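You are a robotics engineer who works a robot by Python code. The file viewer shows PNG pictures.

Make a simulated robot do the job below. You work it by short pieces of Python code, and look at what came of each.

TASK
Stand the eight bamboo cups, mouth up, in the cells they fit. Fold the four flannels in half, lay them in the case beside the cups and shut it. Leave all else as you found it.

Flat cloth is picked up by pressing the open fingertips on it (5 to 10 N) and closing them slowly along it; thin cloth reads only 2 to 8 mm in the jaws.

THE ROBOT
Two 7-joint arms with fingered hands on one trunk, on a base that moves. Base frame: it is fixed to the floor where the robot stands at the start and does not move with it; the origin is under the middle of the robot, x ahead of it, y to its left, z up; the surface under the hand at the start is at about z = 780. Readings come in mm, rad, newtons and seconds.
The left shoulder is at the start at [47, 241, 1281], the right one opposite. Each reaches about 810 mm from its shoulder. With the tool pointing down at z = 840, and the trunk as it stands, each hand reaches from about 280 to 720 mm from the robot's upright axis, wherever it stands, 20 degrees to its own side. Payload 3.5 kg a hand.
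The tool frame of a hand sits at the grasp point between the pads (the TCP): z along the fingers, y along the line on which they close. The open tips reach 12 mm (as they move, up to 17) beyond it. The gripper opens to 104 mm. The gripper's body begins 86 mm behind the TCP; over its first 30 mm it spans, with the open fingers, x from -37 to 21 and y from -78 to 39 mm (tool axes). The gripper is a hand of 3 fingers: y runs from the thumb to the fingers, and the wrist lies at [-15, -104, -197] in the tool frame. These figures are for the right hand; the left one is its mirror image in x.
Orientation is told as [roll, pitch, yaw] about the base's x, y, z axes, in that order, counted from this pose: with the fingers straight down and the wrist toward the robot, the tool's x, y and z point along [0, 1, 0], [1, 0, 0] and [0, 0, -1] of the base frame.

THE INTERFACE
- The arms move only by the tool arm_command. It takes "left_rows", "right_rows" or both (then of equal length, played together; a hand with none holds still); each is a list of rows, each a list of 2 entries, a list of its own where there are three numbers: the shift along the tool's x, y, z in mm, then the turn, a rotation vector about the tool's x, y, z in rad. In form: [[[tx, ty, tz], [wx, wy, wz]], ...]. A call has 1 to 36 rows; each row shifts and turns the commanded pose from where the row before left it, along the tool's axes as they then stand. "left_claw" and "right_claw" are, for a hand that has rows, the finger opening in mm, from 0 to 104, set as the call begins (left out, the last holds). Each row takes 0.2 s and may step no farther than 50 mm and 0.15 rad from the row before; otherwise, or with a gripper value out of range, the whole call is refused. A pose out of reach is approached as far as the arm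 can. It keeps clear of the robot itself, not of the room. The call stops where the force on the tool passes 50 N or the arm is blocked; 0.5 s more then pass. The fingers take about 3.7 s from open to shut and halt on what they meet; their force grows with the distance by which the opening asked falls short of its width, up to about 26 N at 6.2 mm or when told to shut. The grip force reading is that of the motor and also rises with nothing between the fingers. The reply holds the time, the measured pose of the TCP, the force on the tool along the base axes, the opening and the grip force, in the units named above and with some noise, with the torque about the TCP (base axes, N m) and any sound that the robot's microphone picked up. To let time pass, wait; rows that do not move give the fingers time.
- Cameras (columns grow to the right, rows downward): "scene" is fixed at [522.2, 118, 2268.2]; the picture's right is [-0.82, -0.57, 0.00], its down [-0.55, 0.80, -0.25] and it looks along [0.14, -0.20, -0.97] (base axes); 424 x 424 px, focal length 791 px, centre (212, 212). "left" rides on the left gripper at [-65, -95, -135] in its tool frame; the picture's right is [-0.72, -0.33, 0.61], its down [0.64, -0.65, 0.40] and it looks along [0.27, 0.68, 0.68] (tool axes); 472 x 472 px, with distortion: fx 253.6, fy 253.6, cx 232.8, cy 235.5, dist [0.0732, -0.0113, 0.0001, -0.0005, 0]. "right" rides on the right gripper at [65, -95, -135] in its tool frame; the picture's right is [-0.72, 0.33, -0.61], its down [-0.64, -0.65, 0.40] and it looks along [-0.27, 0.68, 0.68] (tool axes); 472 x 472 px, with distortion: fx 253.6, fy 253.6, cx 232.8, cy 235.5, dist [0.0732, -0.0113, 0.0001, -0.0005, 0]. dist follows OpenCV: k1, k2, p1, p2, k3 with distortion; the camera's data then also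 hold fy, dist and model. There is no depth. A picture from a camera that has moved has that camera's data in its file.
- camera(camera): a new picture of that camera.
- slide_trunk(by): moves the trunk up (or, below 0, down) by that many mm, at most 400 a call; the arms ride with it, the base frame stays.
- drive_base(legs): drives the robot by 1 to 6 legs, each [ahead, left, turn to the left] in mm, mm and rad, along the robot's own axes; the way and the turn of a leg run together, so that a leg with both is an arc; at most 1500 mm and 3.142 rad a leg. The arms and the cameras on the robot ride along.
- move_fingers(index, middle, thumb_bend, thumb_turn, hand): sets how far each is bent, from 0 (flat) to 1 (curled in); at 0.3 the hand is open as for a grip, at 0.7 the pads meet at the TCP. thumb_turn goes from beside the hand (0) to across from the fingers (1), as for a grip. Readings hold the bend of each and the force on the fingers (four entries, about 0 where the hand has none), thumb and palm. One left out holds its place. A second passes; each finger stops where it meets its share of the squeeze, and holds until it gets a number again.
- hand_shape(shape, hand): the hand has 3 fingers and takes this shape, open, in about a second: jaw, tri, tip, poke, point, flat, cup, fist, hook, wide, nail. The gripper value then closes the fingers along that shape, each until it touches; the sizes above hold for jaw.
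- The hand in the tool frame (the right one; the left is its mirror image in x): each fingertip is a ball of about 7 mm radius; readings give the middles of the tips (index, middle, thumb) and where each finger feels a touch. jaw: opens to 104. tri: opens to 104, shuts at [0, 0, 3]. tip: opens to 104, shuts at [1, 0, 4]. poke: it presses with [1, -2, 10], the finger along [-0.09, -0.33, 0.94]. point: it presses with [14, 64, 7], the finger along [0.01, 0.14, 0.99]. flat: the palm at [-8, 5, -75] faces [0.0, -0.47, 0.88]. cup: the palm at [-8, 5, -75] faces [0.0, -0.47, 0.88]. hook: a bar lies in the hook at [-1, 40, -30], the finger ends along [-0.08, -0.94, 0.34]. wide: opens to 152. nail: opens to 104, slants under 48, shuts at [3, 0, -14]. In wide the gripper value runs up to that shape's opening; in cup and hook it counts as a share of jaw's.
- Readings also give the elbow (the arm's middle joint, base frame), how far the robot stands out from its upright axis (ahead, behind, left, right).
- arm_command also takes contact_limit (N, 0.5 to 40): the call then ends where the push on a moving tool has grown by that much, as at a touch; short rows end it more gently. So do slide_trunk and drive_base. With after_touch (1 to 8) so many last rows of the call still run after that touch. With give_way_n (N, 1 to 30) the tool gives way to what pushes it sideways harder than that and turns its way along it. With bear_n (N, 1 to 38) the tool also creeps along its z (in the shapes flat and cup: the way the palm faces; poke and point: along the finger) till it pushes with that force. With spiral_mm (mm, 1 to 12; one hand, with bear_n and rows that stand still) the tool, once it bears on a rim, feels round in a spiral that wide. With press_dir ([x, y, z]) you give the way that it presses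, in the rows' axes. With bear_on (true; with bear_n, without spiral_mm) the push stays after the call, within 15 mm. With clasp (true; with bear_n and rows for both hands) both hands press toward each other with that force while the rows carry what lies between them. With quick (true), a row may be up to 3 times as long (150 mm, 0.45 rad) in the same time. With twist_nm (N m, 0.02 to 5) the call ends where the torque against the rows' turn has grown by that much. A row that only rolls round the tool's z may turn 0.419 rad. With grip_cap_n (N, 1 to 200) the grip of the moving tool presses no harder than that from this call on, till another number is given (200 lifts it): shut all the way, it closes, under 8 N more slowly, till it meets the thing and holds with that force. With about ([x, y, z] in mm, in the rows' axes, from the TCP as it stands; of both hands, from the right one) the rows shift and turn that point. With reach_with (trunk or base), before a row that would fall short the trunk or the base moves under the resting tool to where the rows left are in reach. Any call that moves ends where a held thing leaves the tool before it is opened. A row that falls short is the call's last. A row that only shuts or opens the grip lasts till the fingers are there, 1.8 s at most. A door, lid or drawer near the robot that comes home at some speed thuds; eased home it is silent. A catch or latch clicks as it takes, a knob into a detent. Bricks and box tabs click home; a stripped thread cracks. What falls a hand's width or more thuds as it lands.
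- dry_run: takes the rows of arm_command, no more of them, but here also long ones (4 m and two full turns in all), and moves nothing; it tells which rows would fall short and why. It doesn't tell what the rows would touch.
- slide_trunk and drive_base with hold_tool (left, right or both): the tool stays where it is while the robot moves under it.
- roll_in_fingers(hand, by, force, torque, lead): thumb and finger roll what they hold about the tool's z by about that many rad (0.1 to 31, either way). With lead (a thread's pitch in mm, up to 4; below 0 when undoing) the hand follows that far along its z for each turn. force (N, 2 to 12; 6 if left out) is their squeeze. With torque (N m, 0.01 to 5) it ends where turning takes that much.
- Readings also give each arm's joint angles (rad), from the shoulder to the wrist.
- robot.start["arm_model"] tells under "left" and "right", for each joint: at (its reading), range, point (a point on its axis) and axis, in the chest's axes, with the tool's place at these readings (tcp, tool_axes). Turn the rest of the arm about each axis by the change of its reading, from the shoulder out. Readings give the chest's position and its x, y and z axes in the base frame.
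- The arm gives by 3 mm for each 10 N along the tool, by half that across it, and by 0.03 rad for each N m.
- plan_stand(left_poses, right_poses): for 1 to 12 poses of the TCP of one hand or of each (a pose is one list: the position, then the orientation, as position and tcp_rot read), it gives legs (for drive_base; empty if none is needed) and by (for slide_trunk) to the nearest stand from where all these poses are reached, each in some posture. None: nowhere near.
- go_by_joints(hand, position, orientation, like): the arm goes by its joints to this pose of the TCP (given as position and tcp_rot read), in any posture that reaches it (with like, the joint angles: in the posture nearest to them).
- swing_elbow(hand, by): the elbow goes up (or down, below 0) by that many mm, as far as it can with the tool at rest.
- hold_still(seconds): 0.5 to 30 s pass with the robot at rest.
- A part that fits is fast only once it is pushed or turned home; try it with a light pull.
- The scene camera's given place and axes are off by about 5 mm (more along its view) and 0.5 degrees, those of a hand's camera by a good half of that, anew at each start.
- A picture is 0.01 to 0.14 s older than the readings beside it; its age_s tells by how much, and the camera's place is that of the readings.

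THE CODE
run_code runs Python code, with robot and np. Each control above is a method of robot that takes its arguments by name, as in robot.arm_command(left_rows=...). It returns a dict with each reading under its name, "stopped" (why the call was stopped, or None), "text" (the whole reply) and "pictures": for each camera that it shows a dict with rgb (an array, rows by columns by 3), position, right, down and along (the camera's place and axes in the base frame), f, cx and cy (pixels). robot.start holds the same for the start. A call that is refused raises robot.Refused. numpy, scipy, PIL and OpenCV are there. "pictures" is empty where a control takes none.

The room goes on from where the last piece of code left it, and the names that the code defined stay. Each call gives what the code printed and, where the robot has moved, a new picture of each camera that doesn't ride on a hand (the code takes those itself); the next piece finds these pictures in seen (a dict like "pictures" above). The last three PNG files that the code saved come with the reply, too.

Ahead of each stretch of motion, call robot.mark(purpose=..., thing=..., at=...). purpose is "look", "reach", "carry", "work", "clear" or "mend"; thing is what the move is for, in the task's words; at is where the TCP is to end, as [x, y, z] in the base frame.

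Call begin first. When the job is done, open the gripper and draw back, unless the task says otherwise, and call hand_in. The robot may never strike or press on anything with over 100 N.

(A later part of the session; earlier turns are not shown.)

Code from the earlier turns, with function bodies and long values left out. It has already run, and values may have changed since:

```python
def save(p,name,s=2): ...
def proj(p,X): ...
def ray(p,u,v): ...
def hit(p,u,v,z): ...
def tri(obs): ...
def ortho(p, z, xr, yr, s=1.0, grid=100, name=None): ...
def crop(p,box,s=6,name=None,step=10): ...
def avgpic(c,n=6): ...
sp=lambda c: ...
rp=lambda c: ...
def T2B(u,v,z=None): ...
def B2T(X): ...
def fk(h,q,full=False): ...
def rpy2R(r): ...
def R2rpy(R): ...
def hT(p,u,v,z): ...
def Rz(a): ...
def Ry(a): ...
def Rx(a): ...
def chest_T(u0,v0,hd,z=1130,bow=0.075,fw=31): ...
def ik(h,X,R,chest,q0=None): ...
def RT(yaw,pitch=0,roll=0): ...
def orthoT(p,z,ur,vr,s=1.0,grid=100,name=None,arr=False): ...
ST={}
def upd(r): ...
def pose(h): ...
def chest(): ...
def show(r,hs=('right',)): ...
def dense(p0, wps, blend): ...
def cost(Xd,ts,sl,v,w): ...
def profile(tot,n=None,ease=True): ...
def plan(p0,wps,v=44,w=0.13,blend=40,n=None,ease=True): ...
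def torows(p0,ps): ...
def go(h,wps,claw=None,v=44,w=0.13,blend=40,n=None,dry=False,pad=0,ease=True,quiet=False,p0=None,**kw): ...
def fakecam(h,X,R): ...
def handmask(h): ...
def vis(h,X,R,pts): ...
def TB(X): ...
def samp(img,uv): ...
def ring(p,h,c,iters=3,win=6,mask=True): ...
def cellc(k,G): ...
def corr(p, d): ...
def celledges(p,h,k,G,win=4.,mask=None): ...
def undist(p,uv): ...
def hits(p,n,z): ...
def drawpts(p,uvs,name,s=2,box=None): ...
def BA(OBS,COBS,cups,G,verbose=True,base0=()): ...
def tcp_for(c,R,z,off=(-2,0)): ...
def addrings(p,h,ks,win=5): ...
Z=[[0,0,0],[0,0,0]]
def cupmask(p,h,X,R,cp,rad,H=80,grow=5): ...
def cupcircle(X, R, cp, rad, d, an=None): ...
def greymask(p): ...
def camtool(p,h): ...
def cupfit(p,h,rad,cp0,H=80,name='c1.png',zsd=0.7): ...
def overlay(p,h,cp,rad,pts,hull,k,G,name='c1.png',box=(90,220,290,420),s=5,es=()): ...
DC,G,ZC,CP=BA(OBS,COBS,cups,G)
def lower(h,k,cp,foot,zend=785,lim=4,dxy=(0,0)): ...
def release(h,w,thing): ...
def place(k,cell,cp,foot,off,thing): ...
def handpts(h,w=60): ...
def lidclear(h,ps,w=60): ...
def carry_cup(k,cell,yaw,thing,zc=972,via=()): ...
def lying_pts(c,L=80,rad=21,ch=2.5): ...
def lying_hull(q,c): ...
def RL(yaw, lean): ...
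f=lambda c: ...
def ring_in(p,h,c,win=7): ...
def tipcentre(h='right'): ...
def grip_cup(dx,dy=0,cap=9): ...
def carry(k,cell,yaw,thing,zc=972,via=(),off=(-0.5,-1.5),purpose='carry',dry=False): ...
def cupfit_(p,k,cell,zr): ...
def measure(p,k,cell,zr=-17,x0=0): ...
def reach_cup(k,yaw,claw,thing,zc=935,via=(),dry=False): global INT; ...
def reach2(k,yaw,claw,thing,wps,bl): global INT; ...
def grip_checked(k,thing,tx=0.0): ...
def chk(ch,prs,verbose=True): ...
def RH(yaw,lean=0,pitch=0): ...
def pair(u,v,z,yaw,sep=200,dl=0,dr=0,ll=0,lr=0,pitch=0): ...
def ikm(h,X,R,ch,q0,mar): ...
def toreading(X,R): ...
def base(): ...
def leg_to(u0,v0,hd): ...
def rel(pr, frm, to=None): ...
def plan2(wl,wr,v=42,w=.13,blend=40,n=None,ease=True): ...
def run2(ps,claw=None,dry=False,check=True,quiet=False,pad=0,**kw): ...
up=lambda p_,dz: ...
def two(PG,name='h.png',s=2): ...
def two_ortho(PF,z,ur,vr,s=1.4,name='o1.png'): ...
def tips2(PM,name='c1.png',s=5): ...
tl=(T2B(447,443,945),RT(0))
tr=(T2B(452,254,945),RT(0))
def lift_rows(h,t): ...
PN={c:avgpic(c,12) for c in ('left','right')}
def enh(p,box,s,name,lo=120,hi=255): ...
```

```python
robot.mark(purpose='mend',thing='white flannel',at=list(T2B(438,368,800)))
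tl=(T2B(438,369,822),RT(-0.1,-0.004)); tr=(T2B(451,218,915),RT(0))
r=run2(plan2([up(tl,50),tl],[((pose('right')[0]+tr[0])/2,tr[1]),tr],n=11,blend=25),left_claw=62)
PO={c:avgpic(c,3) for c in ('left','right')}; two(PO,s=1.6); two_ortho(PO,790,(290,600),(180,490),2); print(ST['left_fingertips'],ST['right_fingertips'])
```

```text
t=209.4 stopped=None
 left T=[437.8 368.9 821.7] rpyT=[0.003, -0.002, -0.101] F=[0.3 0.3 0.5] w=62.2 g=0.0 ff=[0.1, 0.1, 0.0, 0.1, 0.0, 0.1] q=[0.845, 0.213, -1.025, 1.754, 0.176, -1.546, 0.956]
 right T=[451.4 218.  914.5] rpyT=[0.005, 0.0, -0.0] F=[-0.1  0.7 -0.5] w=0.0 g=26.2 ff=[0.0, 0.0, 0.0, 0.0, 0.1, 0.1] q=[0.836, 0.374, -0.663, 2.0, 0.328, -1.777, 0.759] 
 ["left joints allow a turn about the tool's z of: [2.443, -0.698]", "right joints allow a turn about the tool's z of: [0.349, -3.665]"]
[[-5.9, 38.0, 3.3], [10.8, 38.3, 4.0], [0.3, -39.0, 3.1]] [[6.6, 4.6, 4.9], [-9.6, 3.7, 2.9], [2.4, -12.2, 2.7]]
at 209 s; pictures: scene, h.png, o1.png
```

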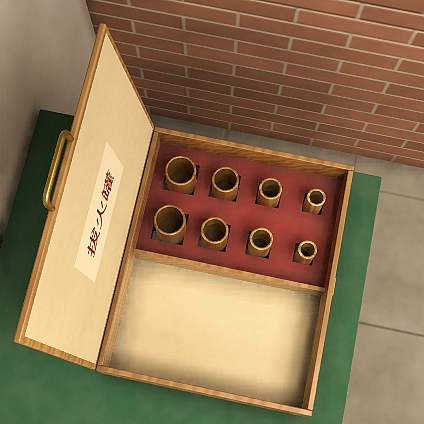

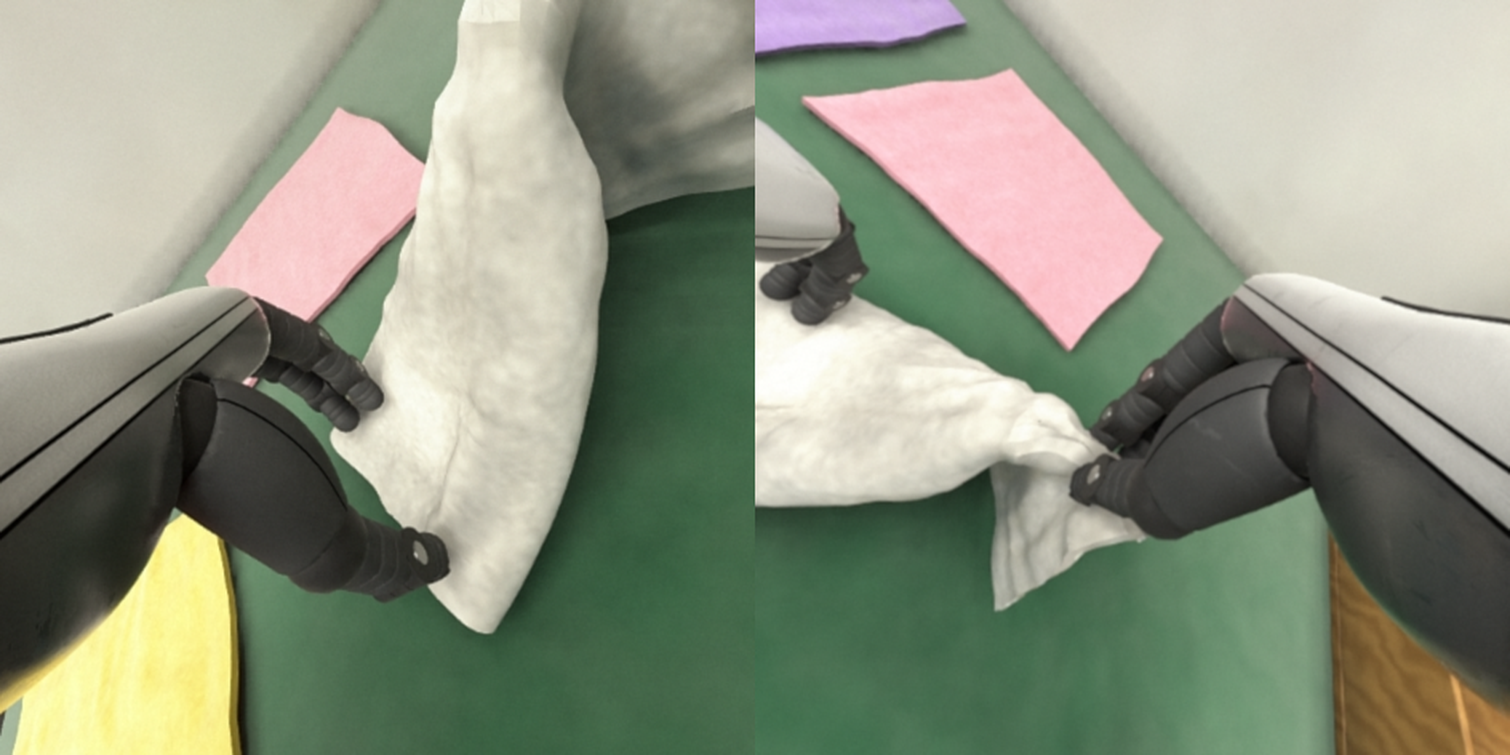

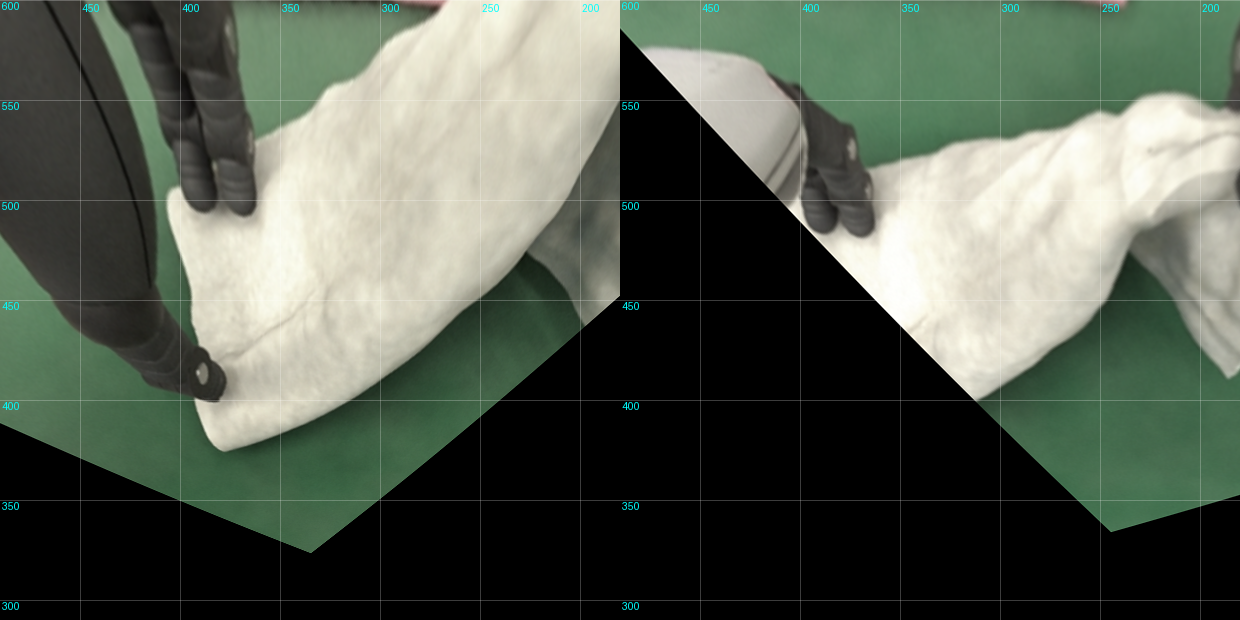

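```python
tl=(T2B(437,364,803),RT(0.12,-0.004))
r=go('left',[tl],n=3,pad=5,bear_n=7); print(ST['left_moment'])
r=upd(robot.arm_command(left_rows=[Z]*10,left_claw=14,bear_n=7)); show(r,('left',)); print(ST['left_fingertips'],ST['left_bend'])
PQ=avgpic('left',3); crop(PQ,(160,170,400,410),4,'c1.png')
```

```text
t=211.5 stopped=None
 left T=[437.6 363.4 797.1] rpyT=[-0.009, -0.01, 0.119] F=[-1.3  1.   7.3] w=62.3 g=0.0 ff=[0.0, 0.1, 0.0, 0.0, 0.1, 0.0] q=[0.792, 0.127, -1.035, 1.656, 0.016, -1.599, 1.14] 
 ['left_mean force: [-0.75, 1.01, 6.35]', 'right_mean force: [-0.27, 0.66, -0.67]', "left joints allow a turn about the tool's z of: [2.618, -1.047]"]
[0.0, -0.1, -0.15]
t=214.5 stopped=None
 left T=[438.8 363.6 796.2] rpyT=[-0.01, -0.009, 0.122] F=[2.2 0.9 8.2] w=8.5 g=0.8 ff=[0.0, 0.1, 0.0, 0.1, 0.0, 0.0] q=[0.792, 0.126, -1.031, 1.649, 0.017, -1.593, 1.141] 
 ['left_mean force: [1.45, 0.96, 6.64]', 'right_mean force: [-0.3, 0.43, -0.56]', "left joints allow a turn about the tool's z of: [2.618, -1.047]"]
[[-6.8, 8.5, 4.0], [11.8, 8.7, 3.2], [-1.0, -12.2, 2.6]] [0.68, 0.69, 0.66, 1.0]
at 215 s; pictures: scene, c1.png
```

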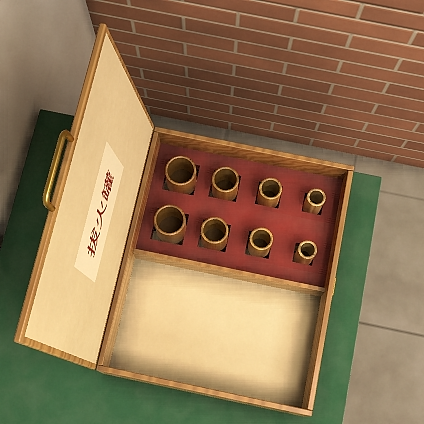

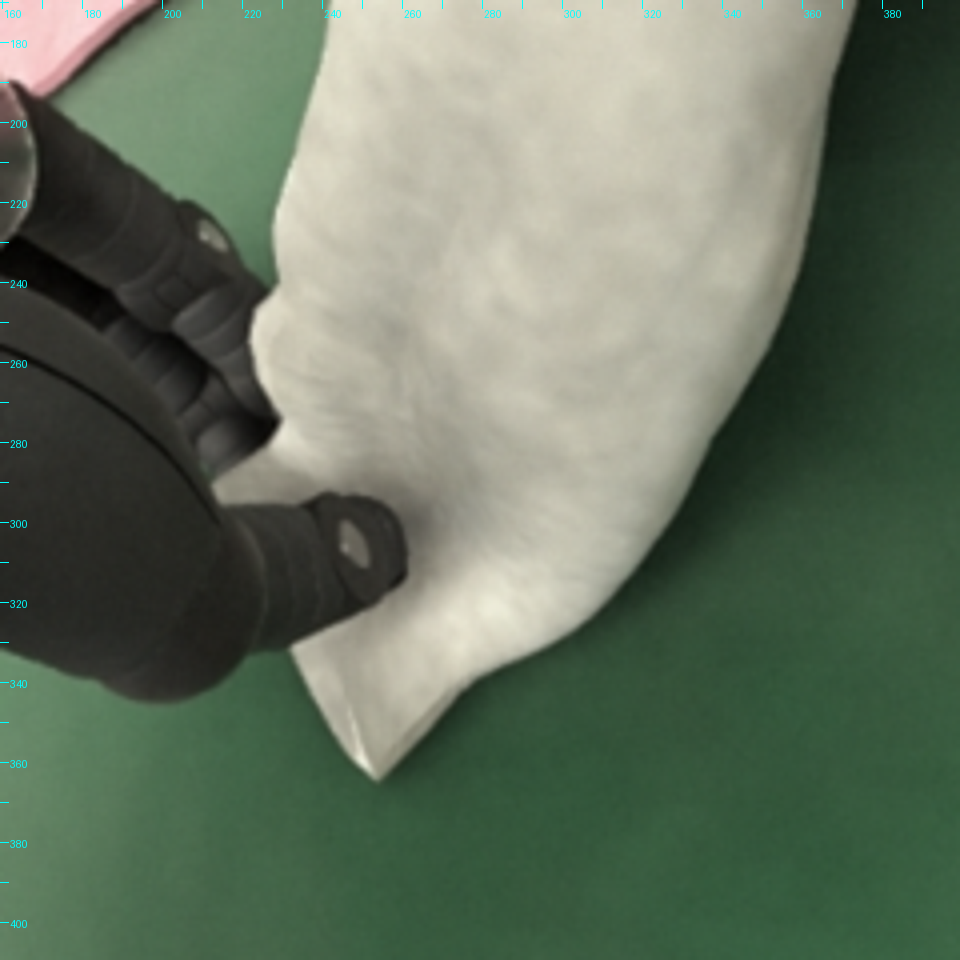

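```python
r=upd(robot.arm_command(left_rows=[Z]*3,left_claw=0,bear_n=5)); show(r,('left',)); print(ST['left_fingertips'],ST['left_bend'])
PQ2=avgpic('left',3); crop(PQ2,(160,170,400,410),4,'c1.png')
XR=B2T(pose('right')[0]); tl=(T2B(449,XR[1]+188,935),RT(0)); tr=(T2B(450,XR[1],935),RT(0))
XL,RLf=pose('left')
robot.mark(purpose='work',thing='white flannel',at=list(tl[0]))
r=run2(plan2([(XL+T2B(2,10,70),RT(0.06)),tl],[(pose('right')[0]*.5+tr[0]*.5,tr[1]),tr],v=16,blend=30))
PR={c:avgpic(c,3) for c in ('left','right')}; two(PR,s=1.6); print(ST['left_fingertips'],ST['right_fingertips'])
```

```text
t=215.8 stopped=None
 left T=[437.9 363.7 796.3] rpyT=[-0.01, -0.007, 0.122] F=[2.5 0.5 4.3] w=3.4 g=26.0 ff=[0.1, 0.0, 0.0, 0.0, 0.0, 0.0] q=[0.791, 0.126, -1.031, 1.655, 0.017, -1.599, 1.141] 
 ['left_mean force: [1.92, 0.85, 4.87]', 'right_mean force: [-0.32, 0.46, -0.58]', "left joints allow a turn about the tool's z of: [2.618, -1.047]"]
[[-5.6, 8.6, 3.9], [11.8, 5.7, 3.6], [-1.7, -11.2, 2.3]] [0.69, 0.7, 0.66, 1.0]
t=218.7 stopped=None
 left T=[448.6 405.7 932.7] rpyT=[0.003, 0.004, -0.004] F=[ 0.  -0.3 -0.3] w=0.0 g=25.3 ff=[0.0, 0.0, 0.1, 0.0, 0.0, 0.0] q=[1.066, 0.269, -0.937, 1.902, 0.386, -1.833, 1.014]
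 right T=[450.5 218.3 934.8] rpyT=[-0.003, -0.002, 0.0] F=[-0.2 -0.1 -0.3] w=0.0 g=25.9 ff=[0.0, 0.0, 0.1, 0.1, 0.0, 0.0] q=[0.881, 0.36, -0.653, 2.018, 0.346, -1.84, 0.754] 
 ["left joints allow a turn about the tool's z of: [2.793, -2.269]", "right joints allow a turn about the tool's z of: [0.349, -3.665]"]
[[-7.3, 6.1, 4.9], [12.5, 2.1, 4.0], [-2.1, -11.9, 2.4]] [[6.6, 4.6, 4.9], [-9.6, 3.7, 2.9], [2.4, -12.2, 2.7]]
at 219 s; pictures: scene, c1.png, h.png
```

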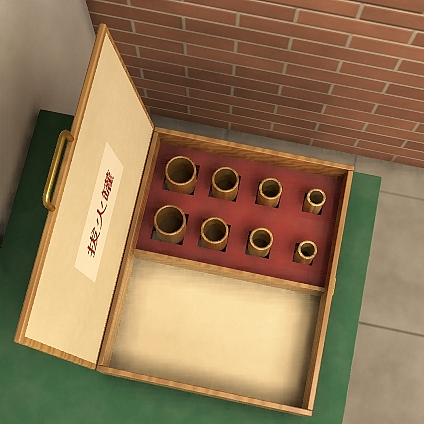

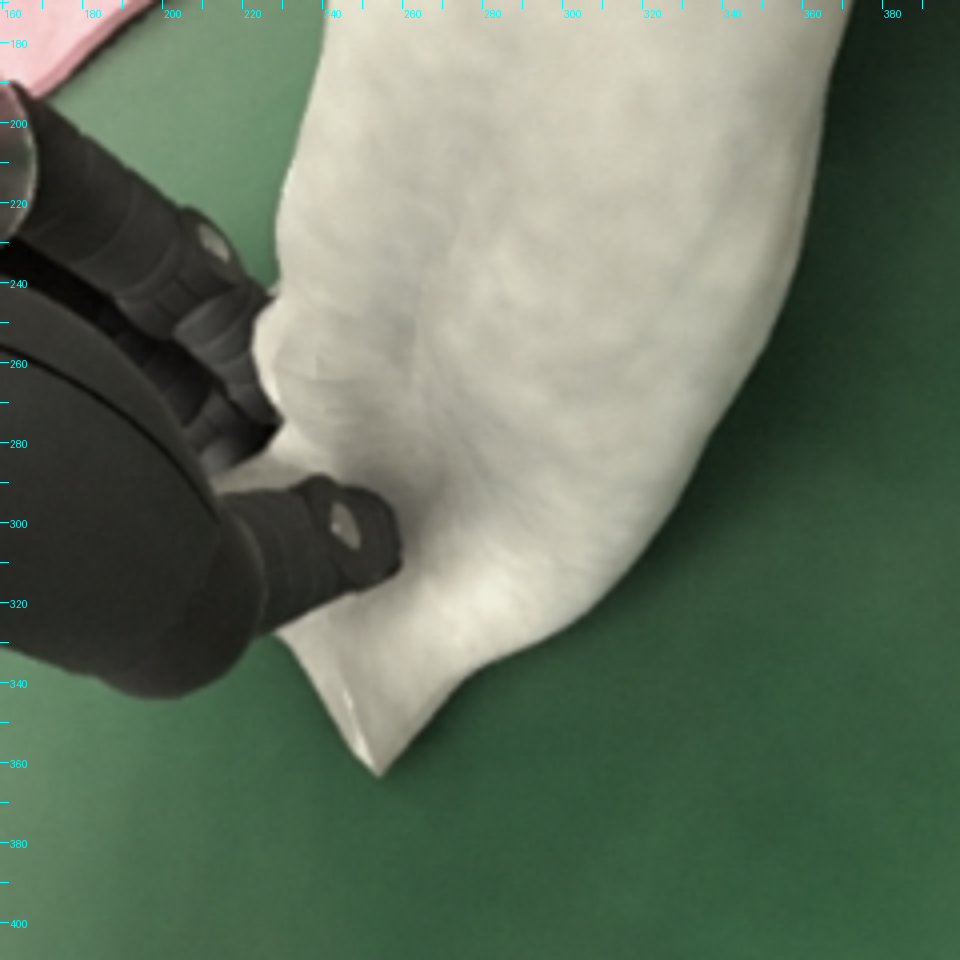

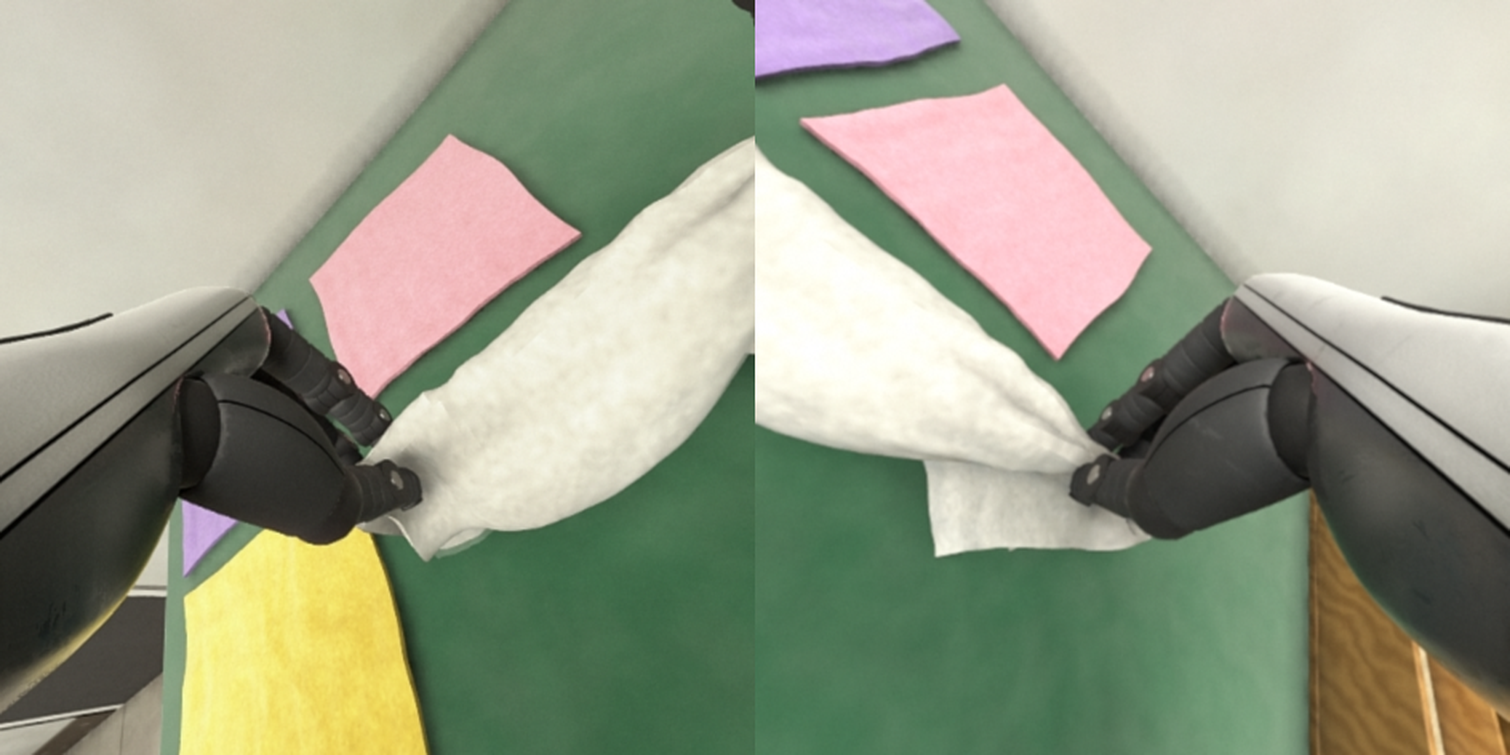

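```python
def pr2(u,z,pl=0,prr=0): return (T2B(u,406,z),RH(0,0,pl)),(T2B(u,218,z),RH(0,0,prr))
W=[pr2(515,893),pr2(485,872,-.05,-.1),pr2(402,806,-.2,-.4)]
robot.mark(purpose='mend',thing='white flannel',at=list(W[-1][1][0]))
r=run2(plan2([w[0] for w in W],[w[1] for w in W],v=16,blend=12))
PS={c:avgpic(c,3) for c in ('left','right')}; two(PS,s=1.6); two_ortho(PS,788,(300,600),(160,460),2)
```

```text
t=222.9 stopped=None
 left T=[401.8 406.4 806.8] rpyT=[0.005, -0.195, -0.0] F=[ 0.9 -0.6  1.9] w=0.0 g=26.1 ff=[0.2, 0.1, 0.1, 0.1, 0.0, 0.0] q=[0.735, 0.386, -1.18, 1.995, -0.105, -1.548, 1.211]
 right T=[401.1 217.7 805.9] rpyT=[-0.005, -0.398, 0.003] F=[ 0.4 -1.5  0.4] w=0.0 g=25.8 ff=[0.1, 0.0, 0.1, 0.0, 0.0, 0.1] q=[0.333, 0.531, -0.853, 2.135, -0.387, -1.229, 1.047] 
 ["left joints allow a turn about the tool's z of: [4.363, -1.047]", "right joints allow a turn about the tool's z of: [0.873, -4.887]"]
at 223 s; pictures: scene, h.png, o1.png
```

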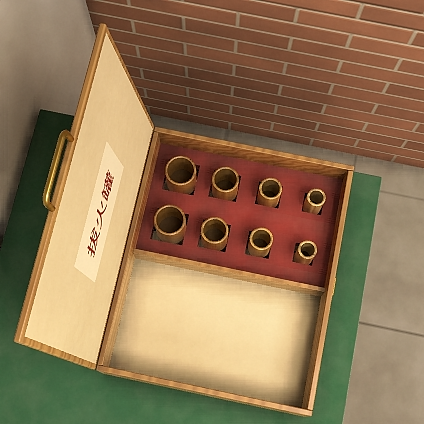

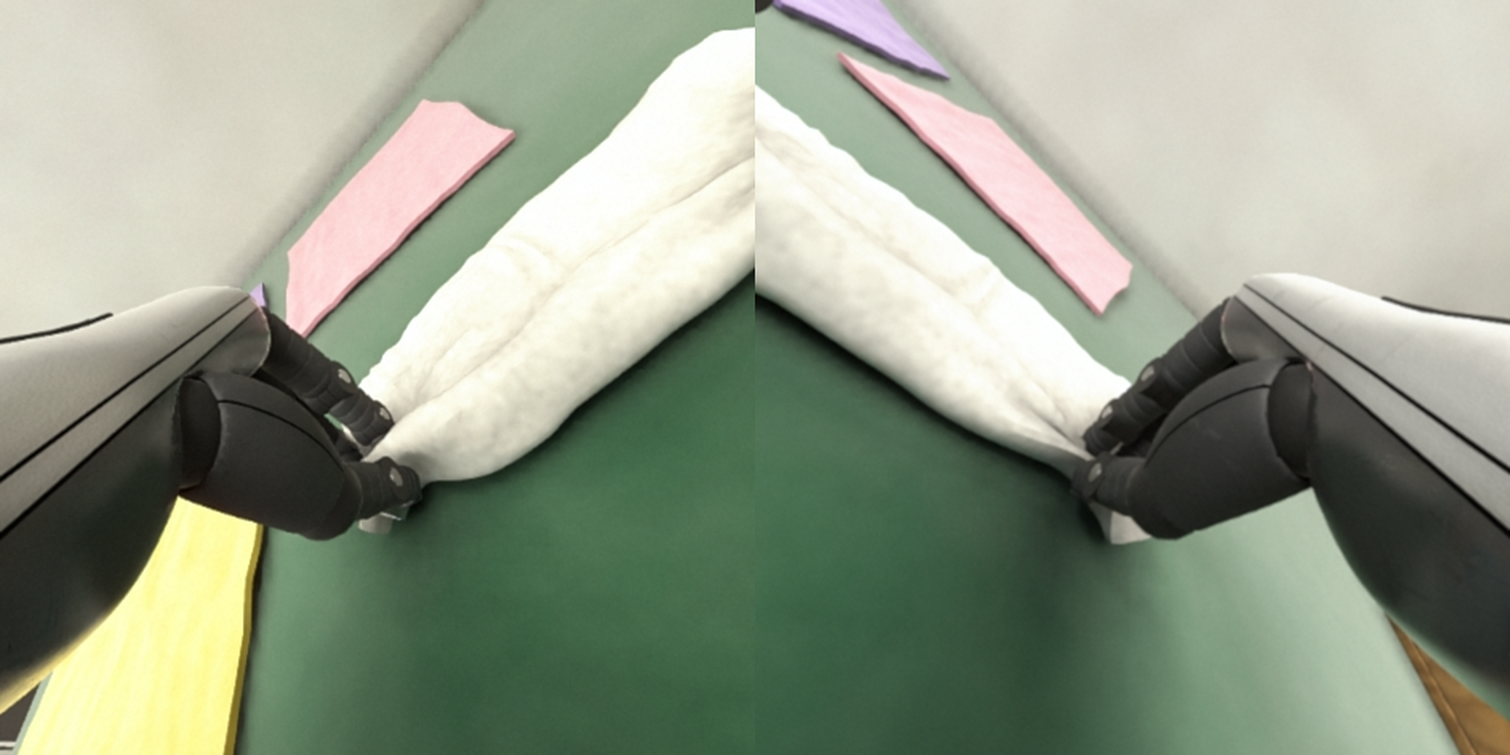

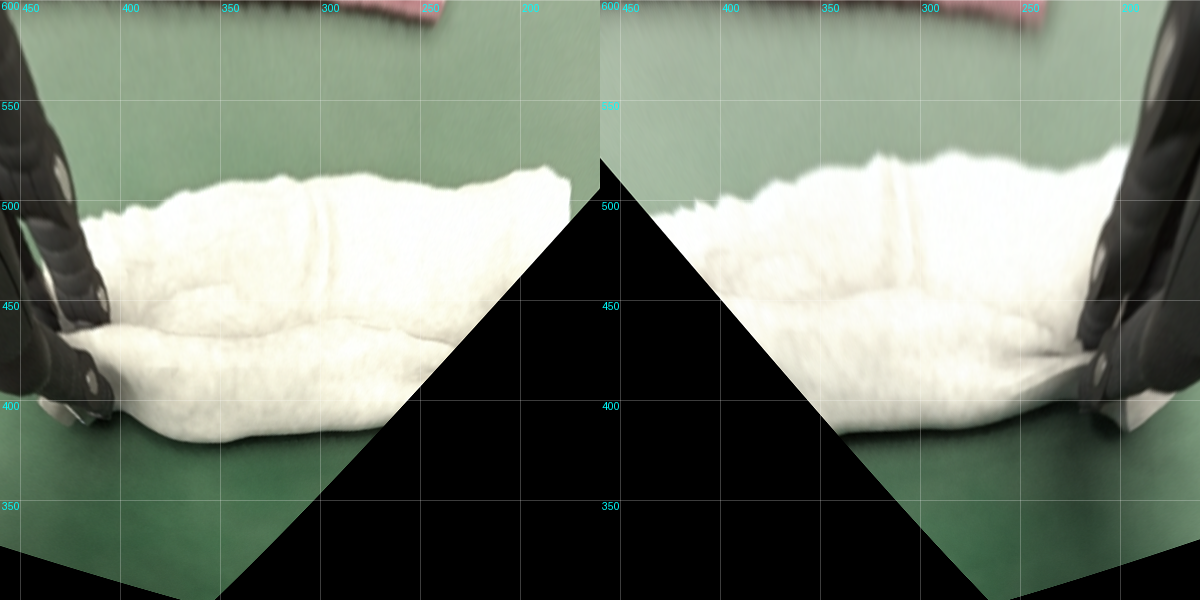

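```python
r=upd(robot.arm_command(left_rows=[Z],left_claw=34))
robot.mark(purpose='mend',thing='white flannel',at=list(T2B(487,215,800)))
X0,R0_=pose('left')
r=go('left',[(X0+T2B(-6,0,50),R0_),(T2B(455,345,935),RH(-0.85,0,0))],claw=58,v=30,blend=25)
PT={c:avgpic(c,4) for c in ('left','right')}; two(PT,s=1.6); two_ortho(PT,790,(300,600),(160,460),2); enh(PT['left'],(172,100,472,400),3,'c1.png',lo=100)
```

```text
t=226.6 stopped=None
 left T=[454.5 345.4 936.4] rpyT=[-0.0, -0.005, -0.848] F=[ 0.   0.4 -0.3] w=55.4 g=0.0 ff=[0.1, 0.0, 0.0, 0.0, 0.1, 0.0] q=[1.201, 0.314, -1.002, 1.709, 0.901, -1.354, 0.283] 
 ["left joints allow a turn about the tool's z of: [1.571, -2.618]"]
at 227 s; pictures: scene, h.png, o1.png, c1.png
```

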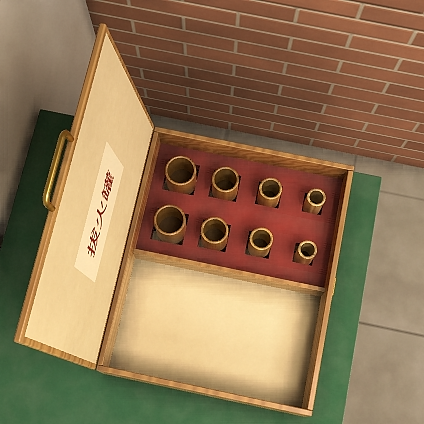

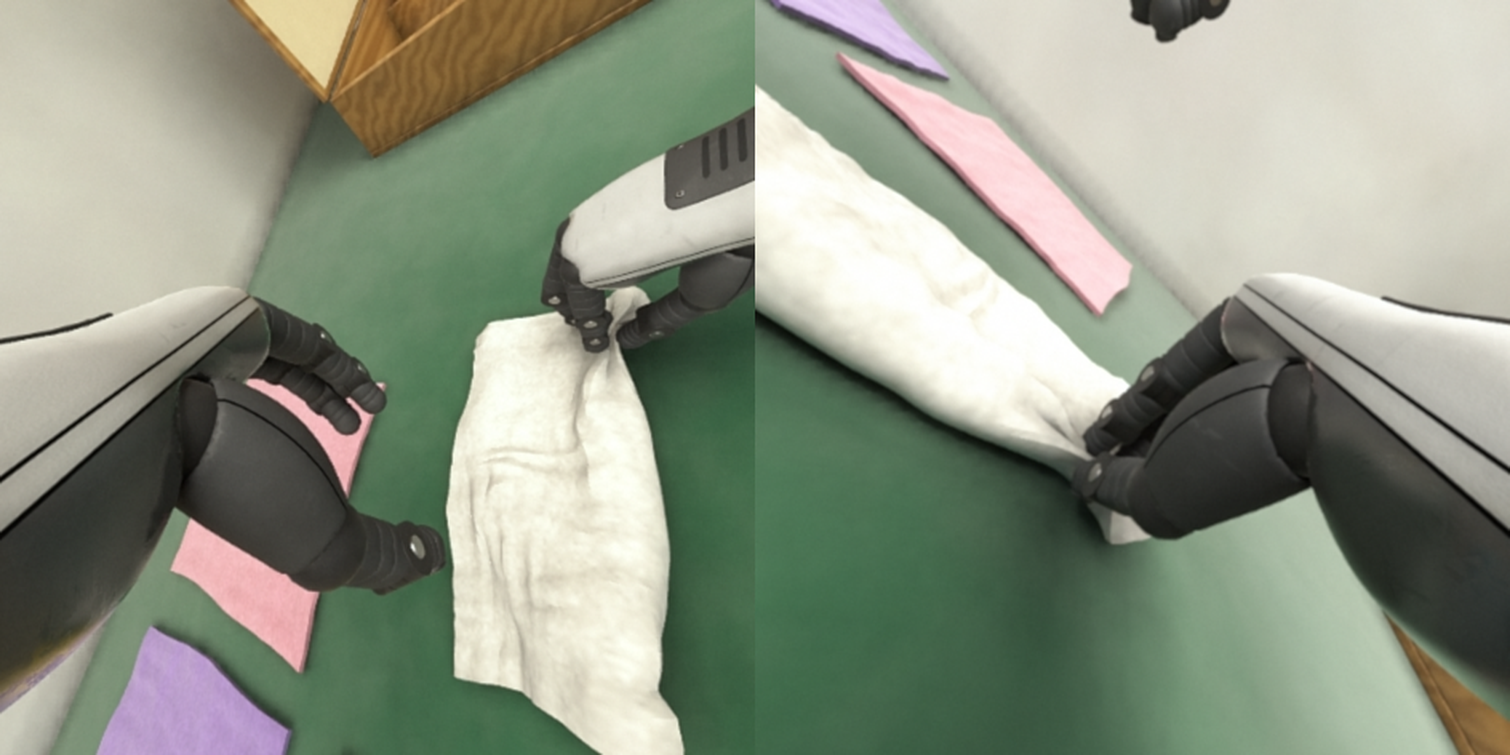

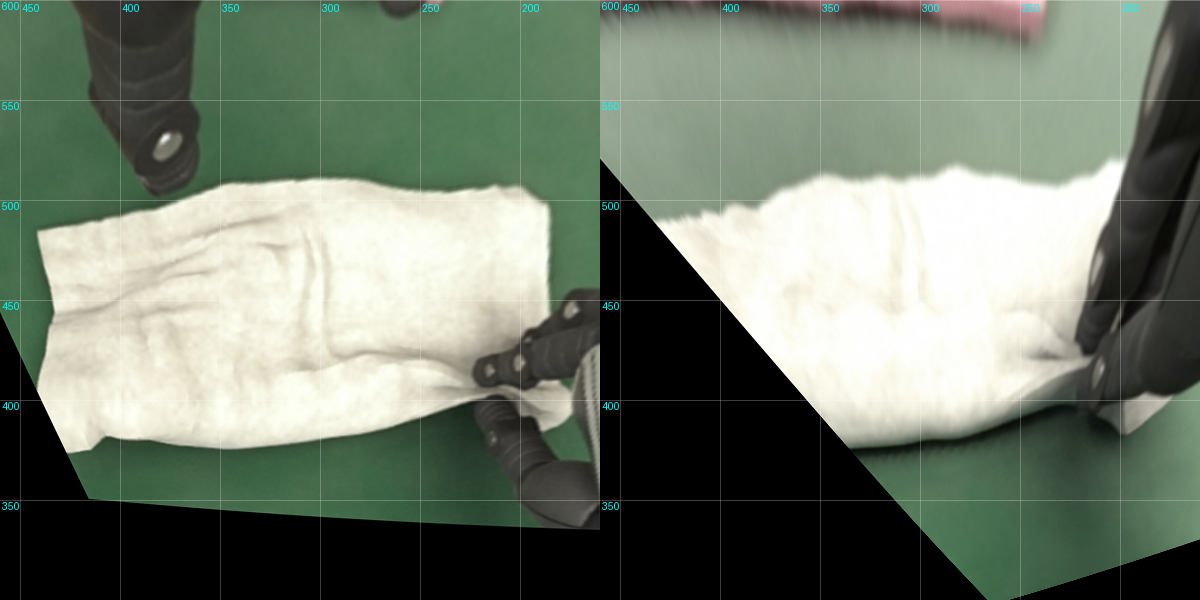

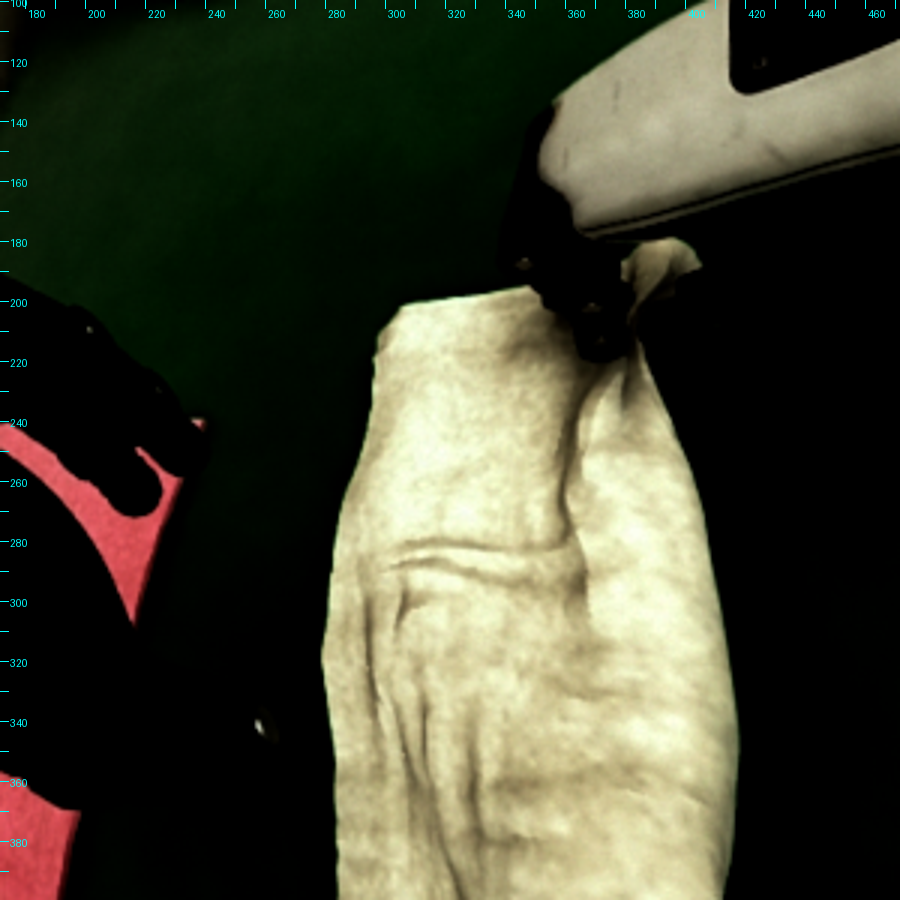

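```python
tl=(T2B(480,232,804),RH(-np.pi/2,0,-0.004))
r=go('left',[up(tl,70),tl],v=28,blend=30,dry=True)
if 'short' not in r['text']:
    r=go('left',[up(tl,70),tl],v=28,blend=30)
    if r['stopped'] is None:
        r=upd(robot.arm_command(left_rows=[[[0,0,2],[0,0,0]]]+[Z]*4,bear_n=7)); show(r,('left',))
        r=upd(robot.arm_command(left_rows=[Z]*9,left_claw=15,bear_n=7)); show(r,('left',)); print(ST['left_fingertips'],ST['left_bend'])
PU={c:avgpic(c,3) for c in ('left','right')}; two(PU,s=1.6); crop(PU['left'],(160,170,400,410),4,'c1.png')
```

```text
10 rows: every row is in reach
left fingertips at the last pose, as now bent (base frame): [[361.0, 364.0, 800.0], [377.0, 371.0, 800.0], [338.0, 434.0, 800.0]]
t=229.0 stopped=None
 left T=[479.9 231.4 803.2] rpyT=[0.0, -0.003, -1.571] F=[-0.1  0.4  0.6] w=55.4 g=0.2 ff=[0.0, 0.0, 0.0, 0.0, 0.1, 0.1] q=[1.347, -0.258, -1.351, 0.419, 1.721, -0.998, -1.117] 
 ["left joints allow a turn about the tool's z of: [0.0, -1.92]"]
t=230.3 stopped=None
 left T=[480.  231.7 795.3] rpyT=[0.002, -0.002, -1.571] F=[ 0.3 -0.2  6.1] w=55.6 g=0.1 ff=[0.0, 0.1, 0.1, 0.0, 0.0, 0.0] q=[1.344, -0.316, -1.326, 0.291, 1.735, -1.004, -1.199] 
 ['left_mean force: [-0.12, 0.26, 3.39]', 'right_mean force: [0.15, -1.48, -0.05]', "left joints allow a turn about the tool's z of: [0.0, 0.0]"]
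t=233.2 stopped=None
 left T=[480.2 230.1 795.1] rpyT=[0.002, -0.007, -1.571] F=[ 1.8 -1.6  5.6] w=9.8 g=0.4 ff=[0.0, 0.0, 0.1, 0.1, 0.1, 0.1] q=[1.346, -0.337, -1.314, 0.25, 1.742, -1.005, -1.229] 
 ['left_mean force: [1.09, 0.19, 6.56]', 'right_mean force: [0.2, -1.41, -0.23]', "left joints allow a turn about the tool's z of: [0.0, 0.0]"]
[[-6.4, 10.2, 4.3], [11.0, 7.1, 3.5], [-1.2, -13.7, 2.5]] [0.68, 0.7, 0.64, 1.0]
at 233 s; pictures: scene, h.png, c1.png
```

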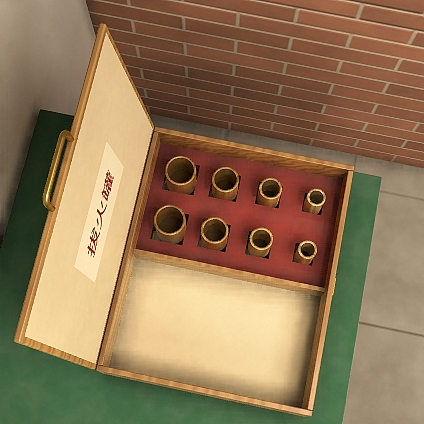

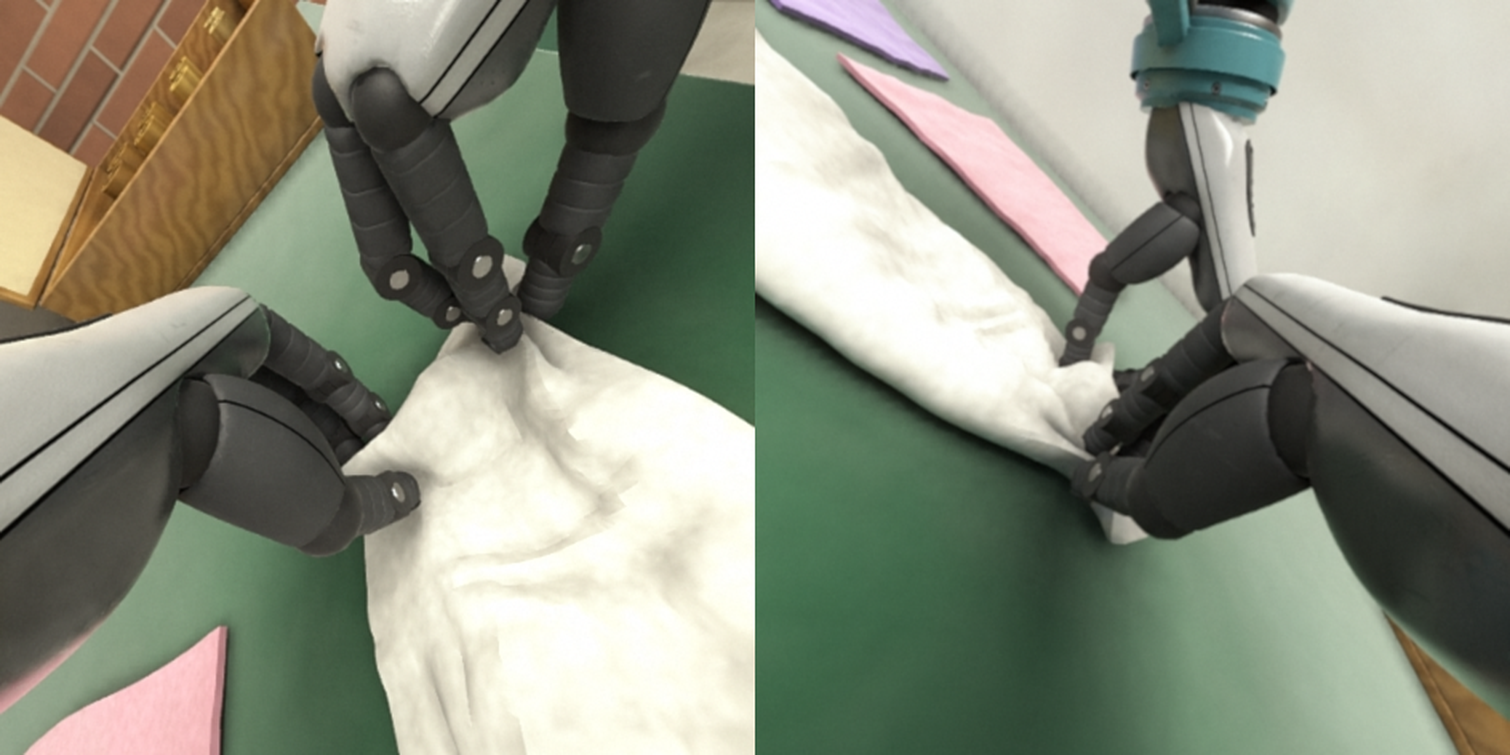

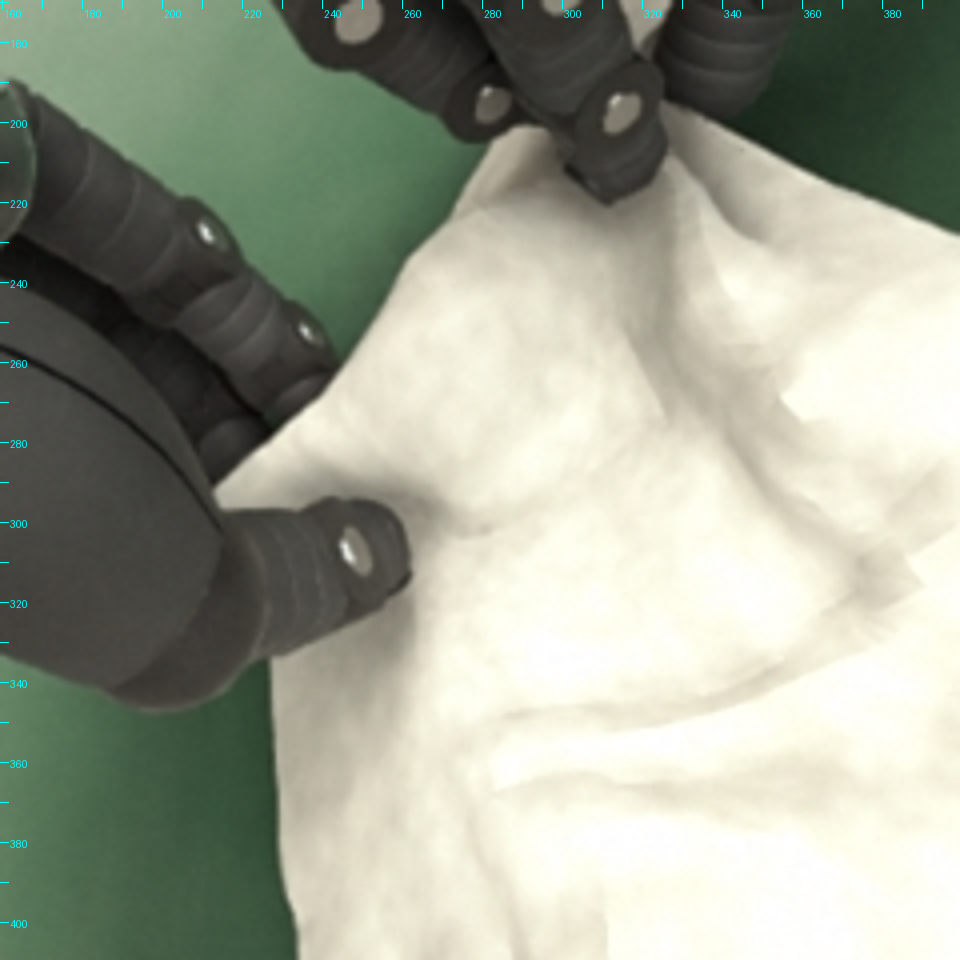

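```python
r=upd(robot.arm_command(left_rows=[Z]*3,left_claw=0)); show(r,('left',)); print(ST['left_fingertips'])
def pr3(u,v,z,dz=0): return (T2B(u+81,v+10,z-dz),RH(-np.pi/2,0,0)),(T2B(u,v,z),RH(0,0,-.4))
W=[pr3(401,235,850,12),pr3(415,330,960,20),pr3(425,400,1040,22)]
robot.mark(purpose='mend',thing='white flannel',at=list(W[-1][1][0]))
r=run2(plan2([w[0] for w in W],[w[1] for w in W],v=22,blend=30))
PV={c:avgpic(c,4) for c in ('left','right')}; two(PV,s=1.6)
```

```text
t=234.4 stopped=None
 left T=[481.2 231.2 795.2] rpyT=[0.004, -0.005, -1.571] F=[3.3 0.  7.2] w=1.8 g=26.3 ff=[0.0, 0.0, 0.0, 0.1, 0.0, 0.1] q=[1.349, -0.36, -1.278, 0.199, 1.721, -1.014, -1.26] 
 ['left_mean force: [1.45, -0.18, 6.78]', 'right_mean force: [0.27, -1.25, -0.04]', "left joints allow a turn about the tool's z of: [0.0, 0.0]"]
[[-7.6, 7.8, 4.6], [11.6, 4.1, 2.8], [-1.9, -11.8, 2.8]]
t=238.0 stopped=None
 left T=[ 505.3  410.1 1014.8] rpyT=[0.0, 0.004, -1.571] F=[-1.2 -0.8 -0.1] w=0.0 g=25.8 ff=[0.0, 0.1, 0.0, 0.0, 0.1, 0.0] q=[1.663, 0.361, -1.285, 1.1, 1.878, -1.347, -0.857]
 right T=[ 424.9  398.7 1040.1] rpyT=[0.005, -0.401, -0.002] F=[-0.1 -1.3 -0.7] w=0.0 g=26.2 ff=[0.1, 0.0, 0.0, 0.1, 0.0, 0.0] q=[1.086, -0.099, -1.012, 1.97, -0.161, -1.981, 0.942] 
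 ["left joints allow a turn about the tool's z of: [0.524, -3.142]", "right joints allow a turn about the tool's z of: [0.349, -4.363]"]
at 241 s; pictures: scene, h.png
```

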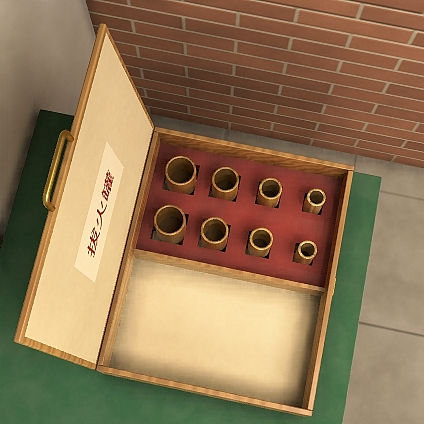

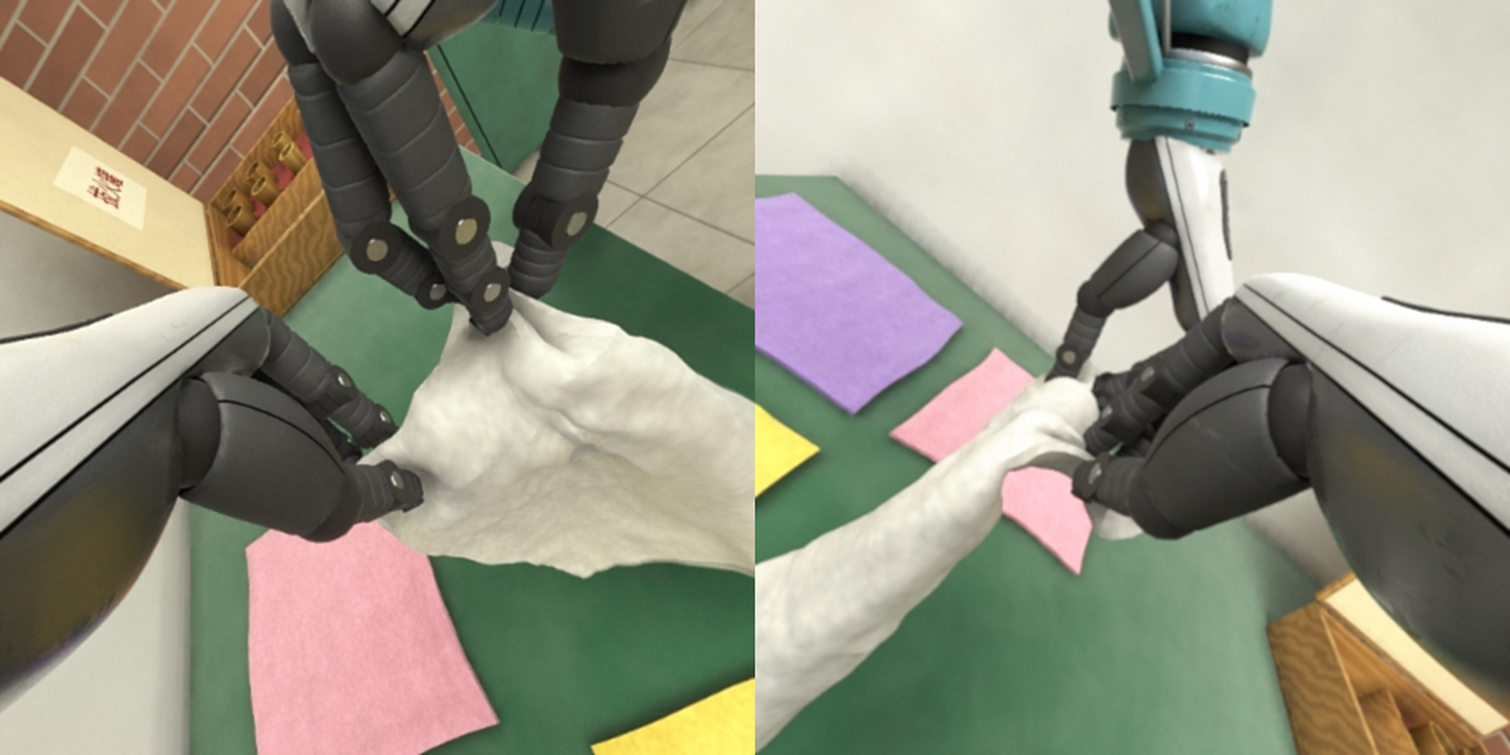

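```python
PV={c:avgpic(c,3) for c in ('left','right')}
L=[]
for h in ('left','right'):
    X=pose(h)[0]; L+= [X-[0,0,d] for d in range(0,240,10)]
L=np.array(L)
for h in ('left','right'):
    uv=proj(corr(PV[h],DC[h]),L); drawpts(PV[h],[a for a in uv if abs(a).max()<600],h[0]+'.png',2)
```

```text
at 241 s; pictures: l.png, r.png
```

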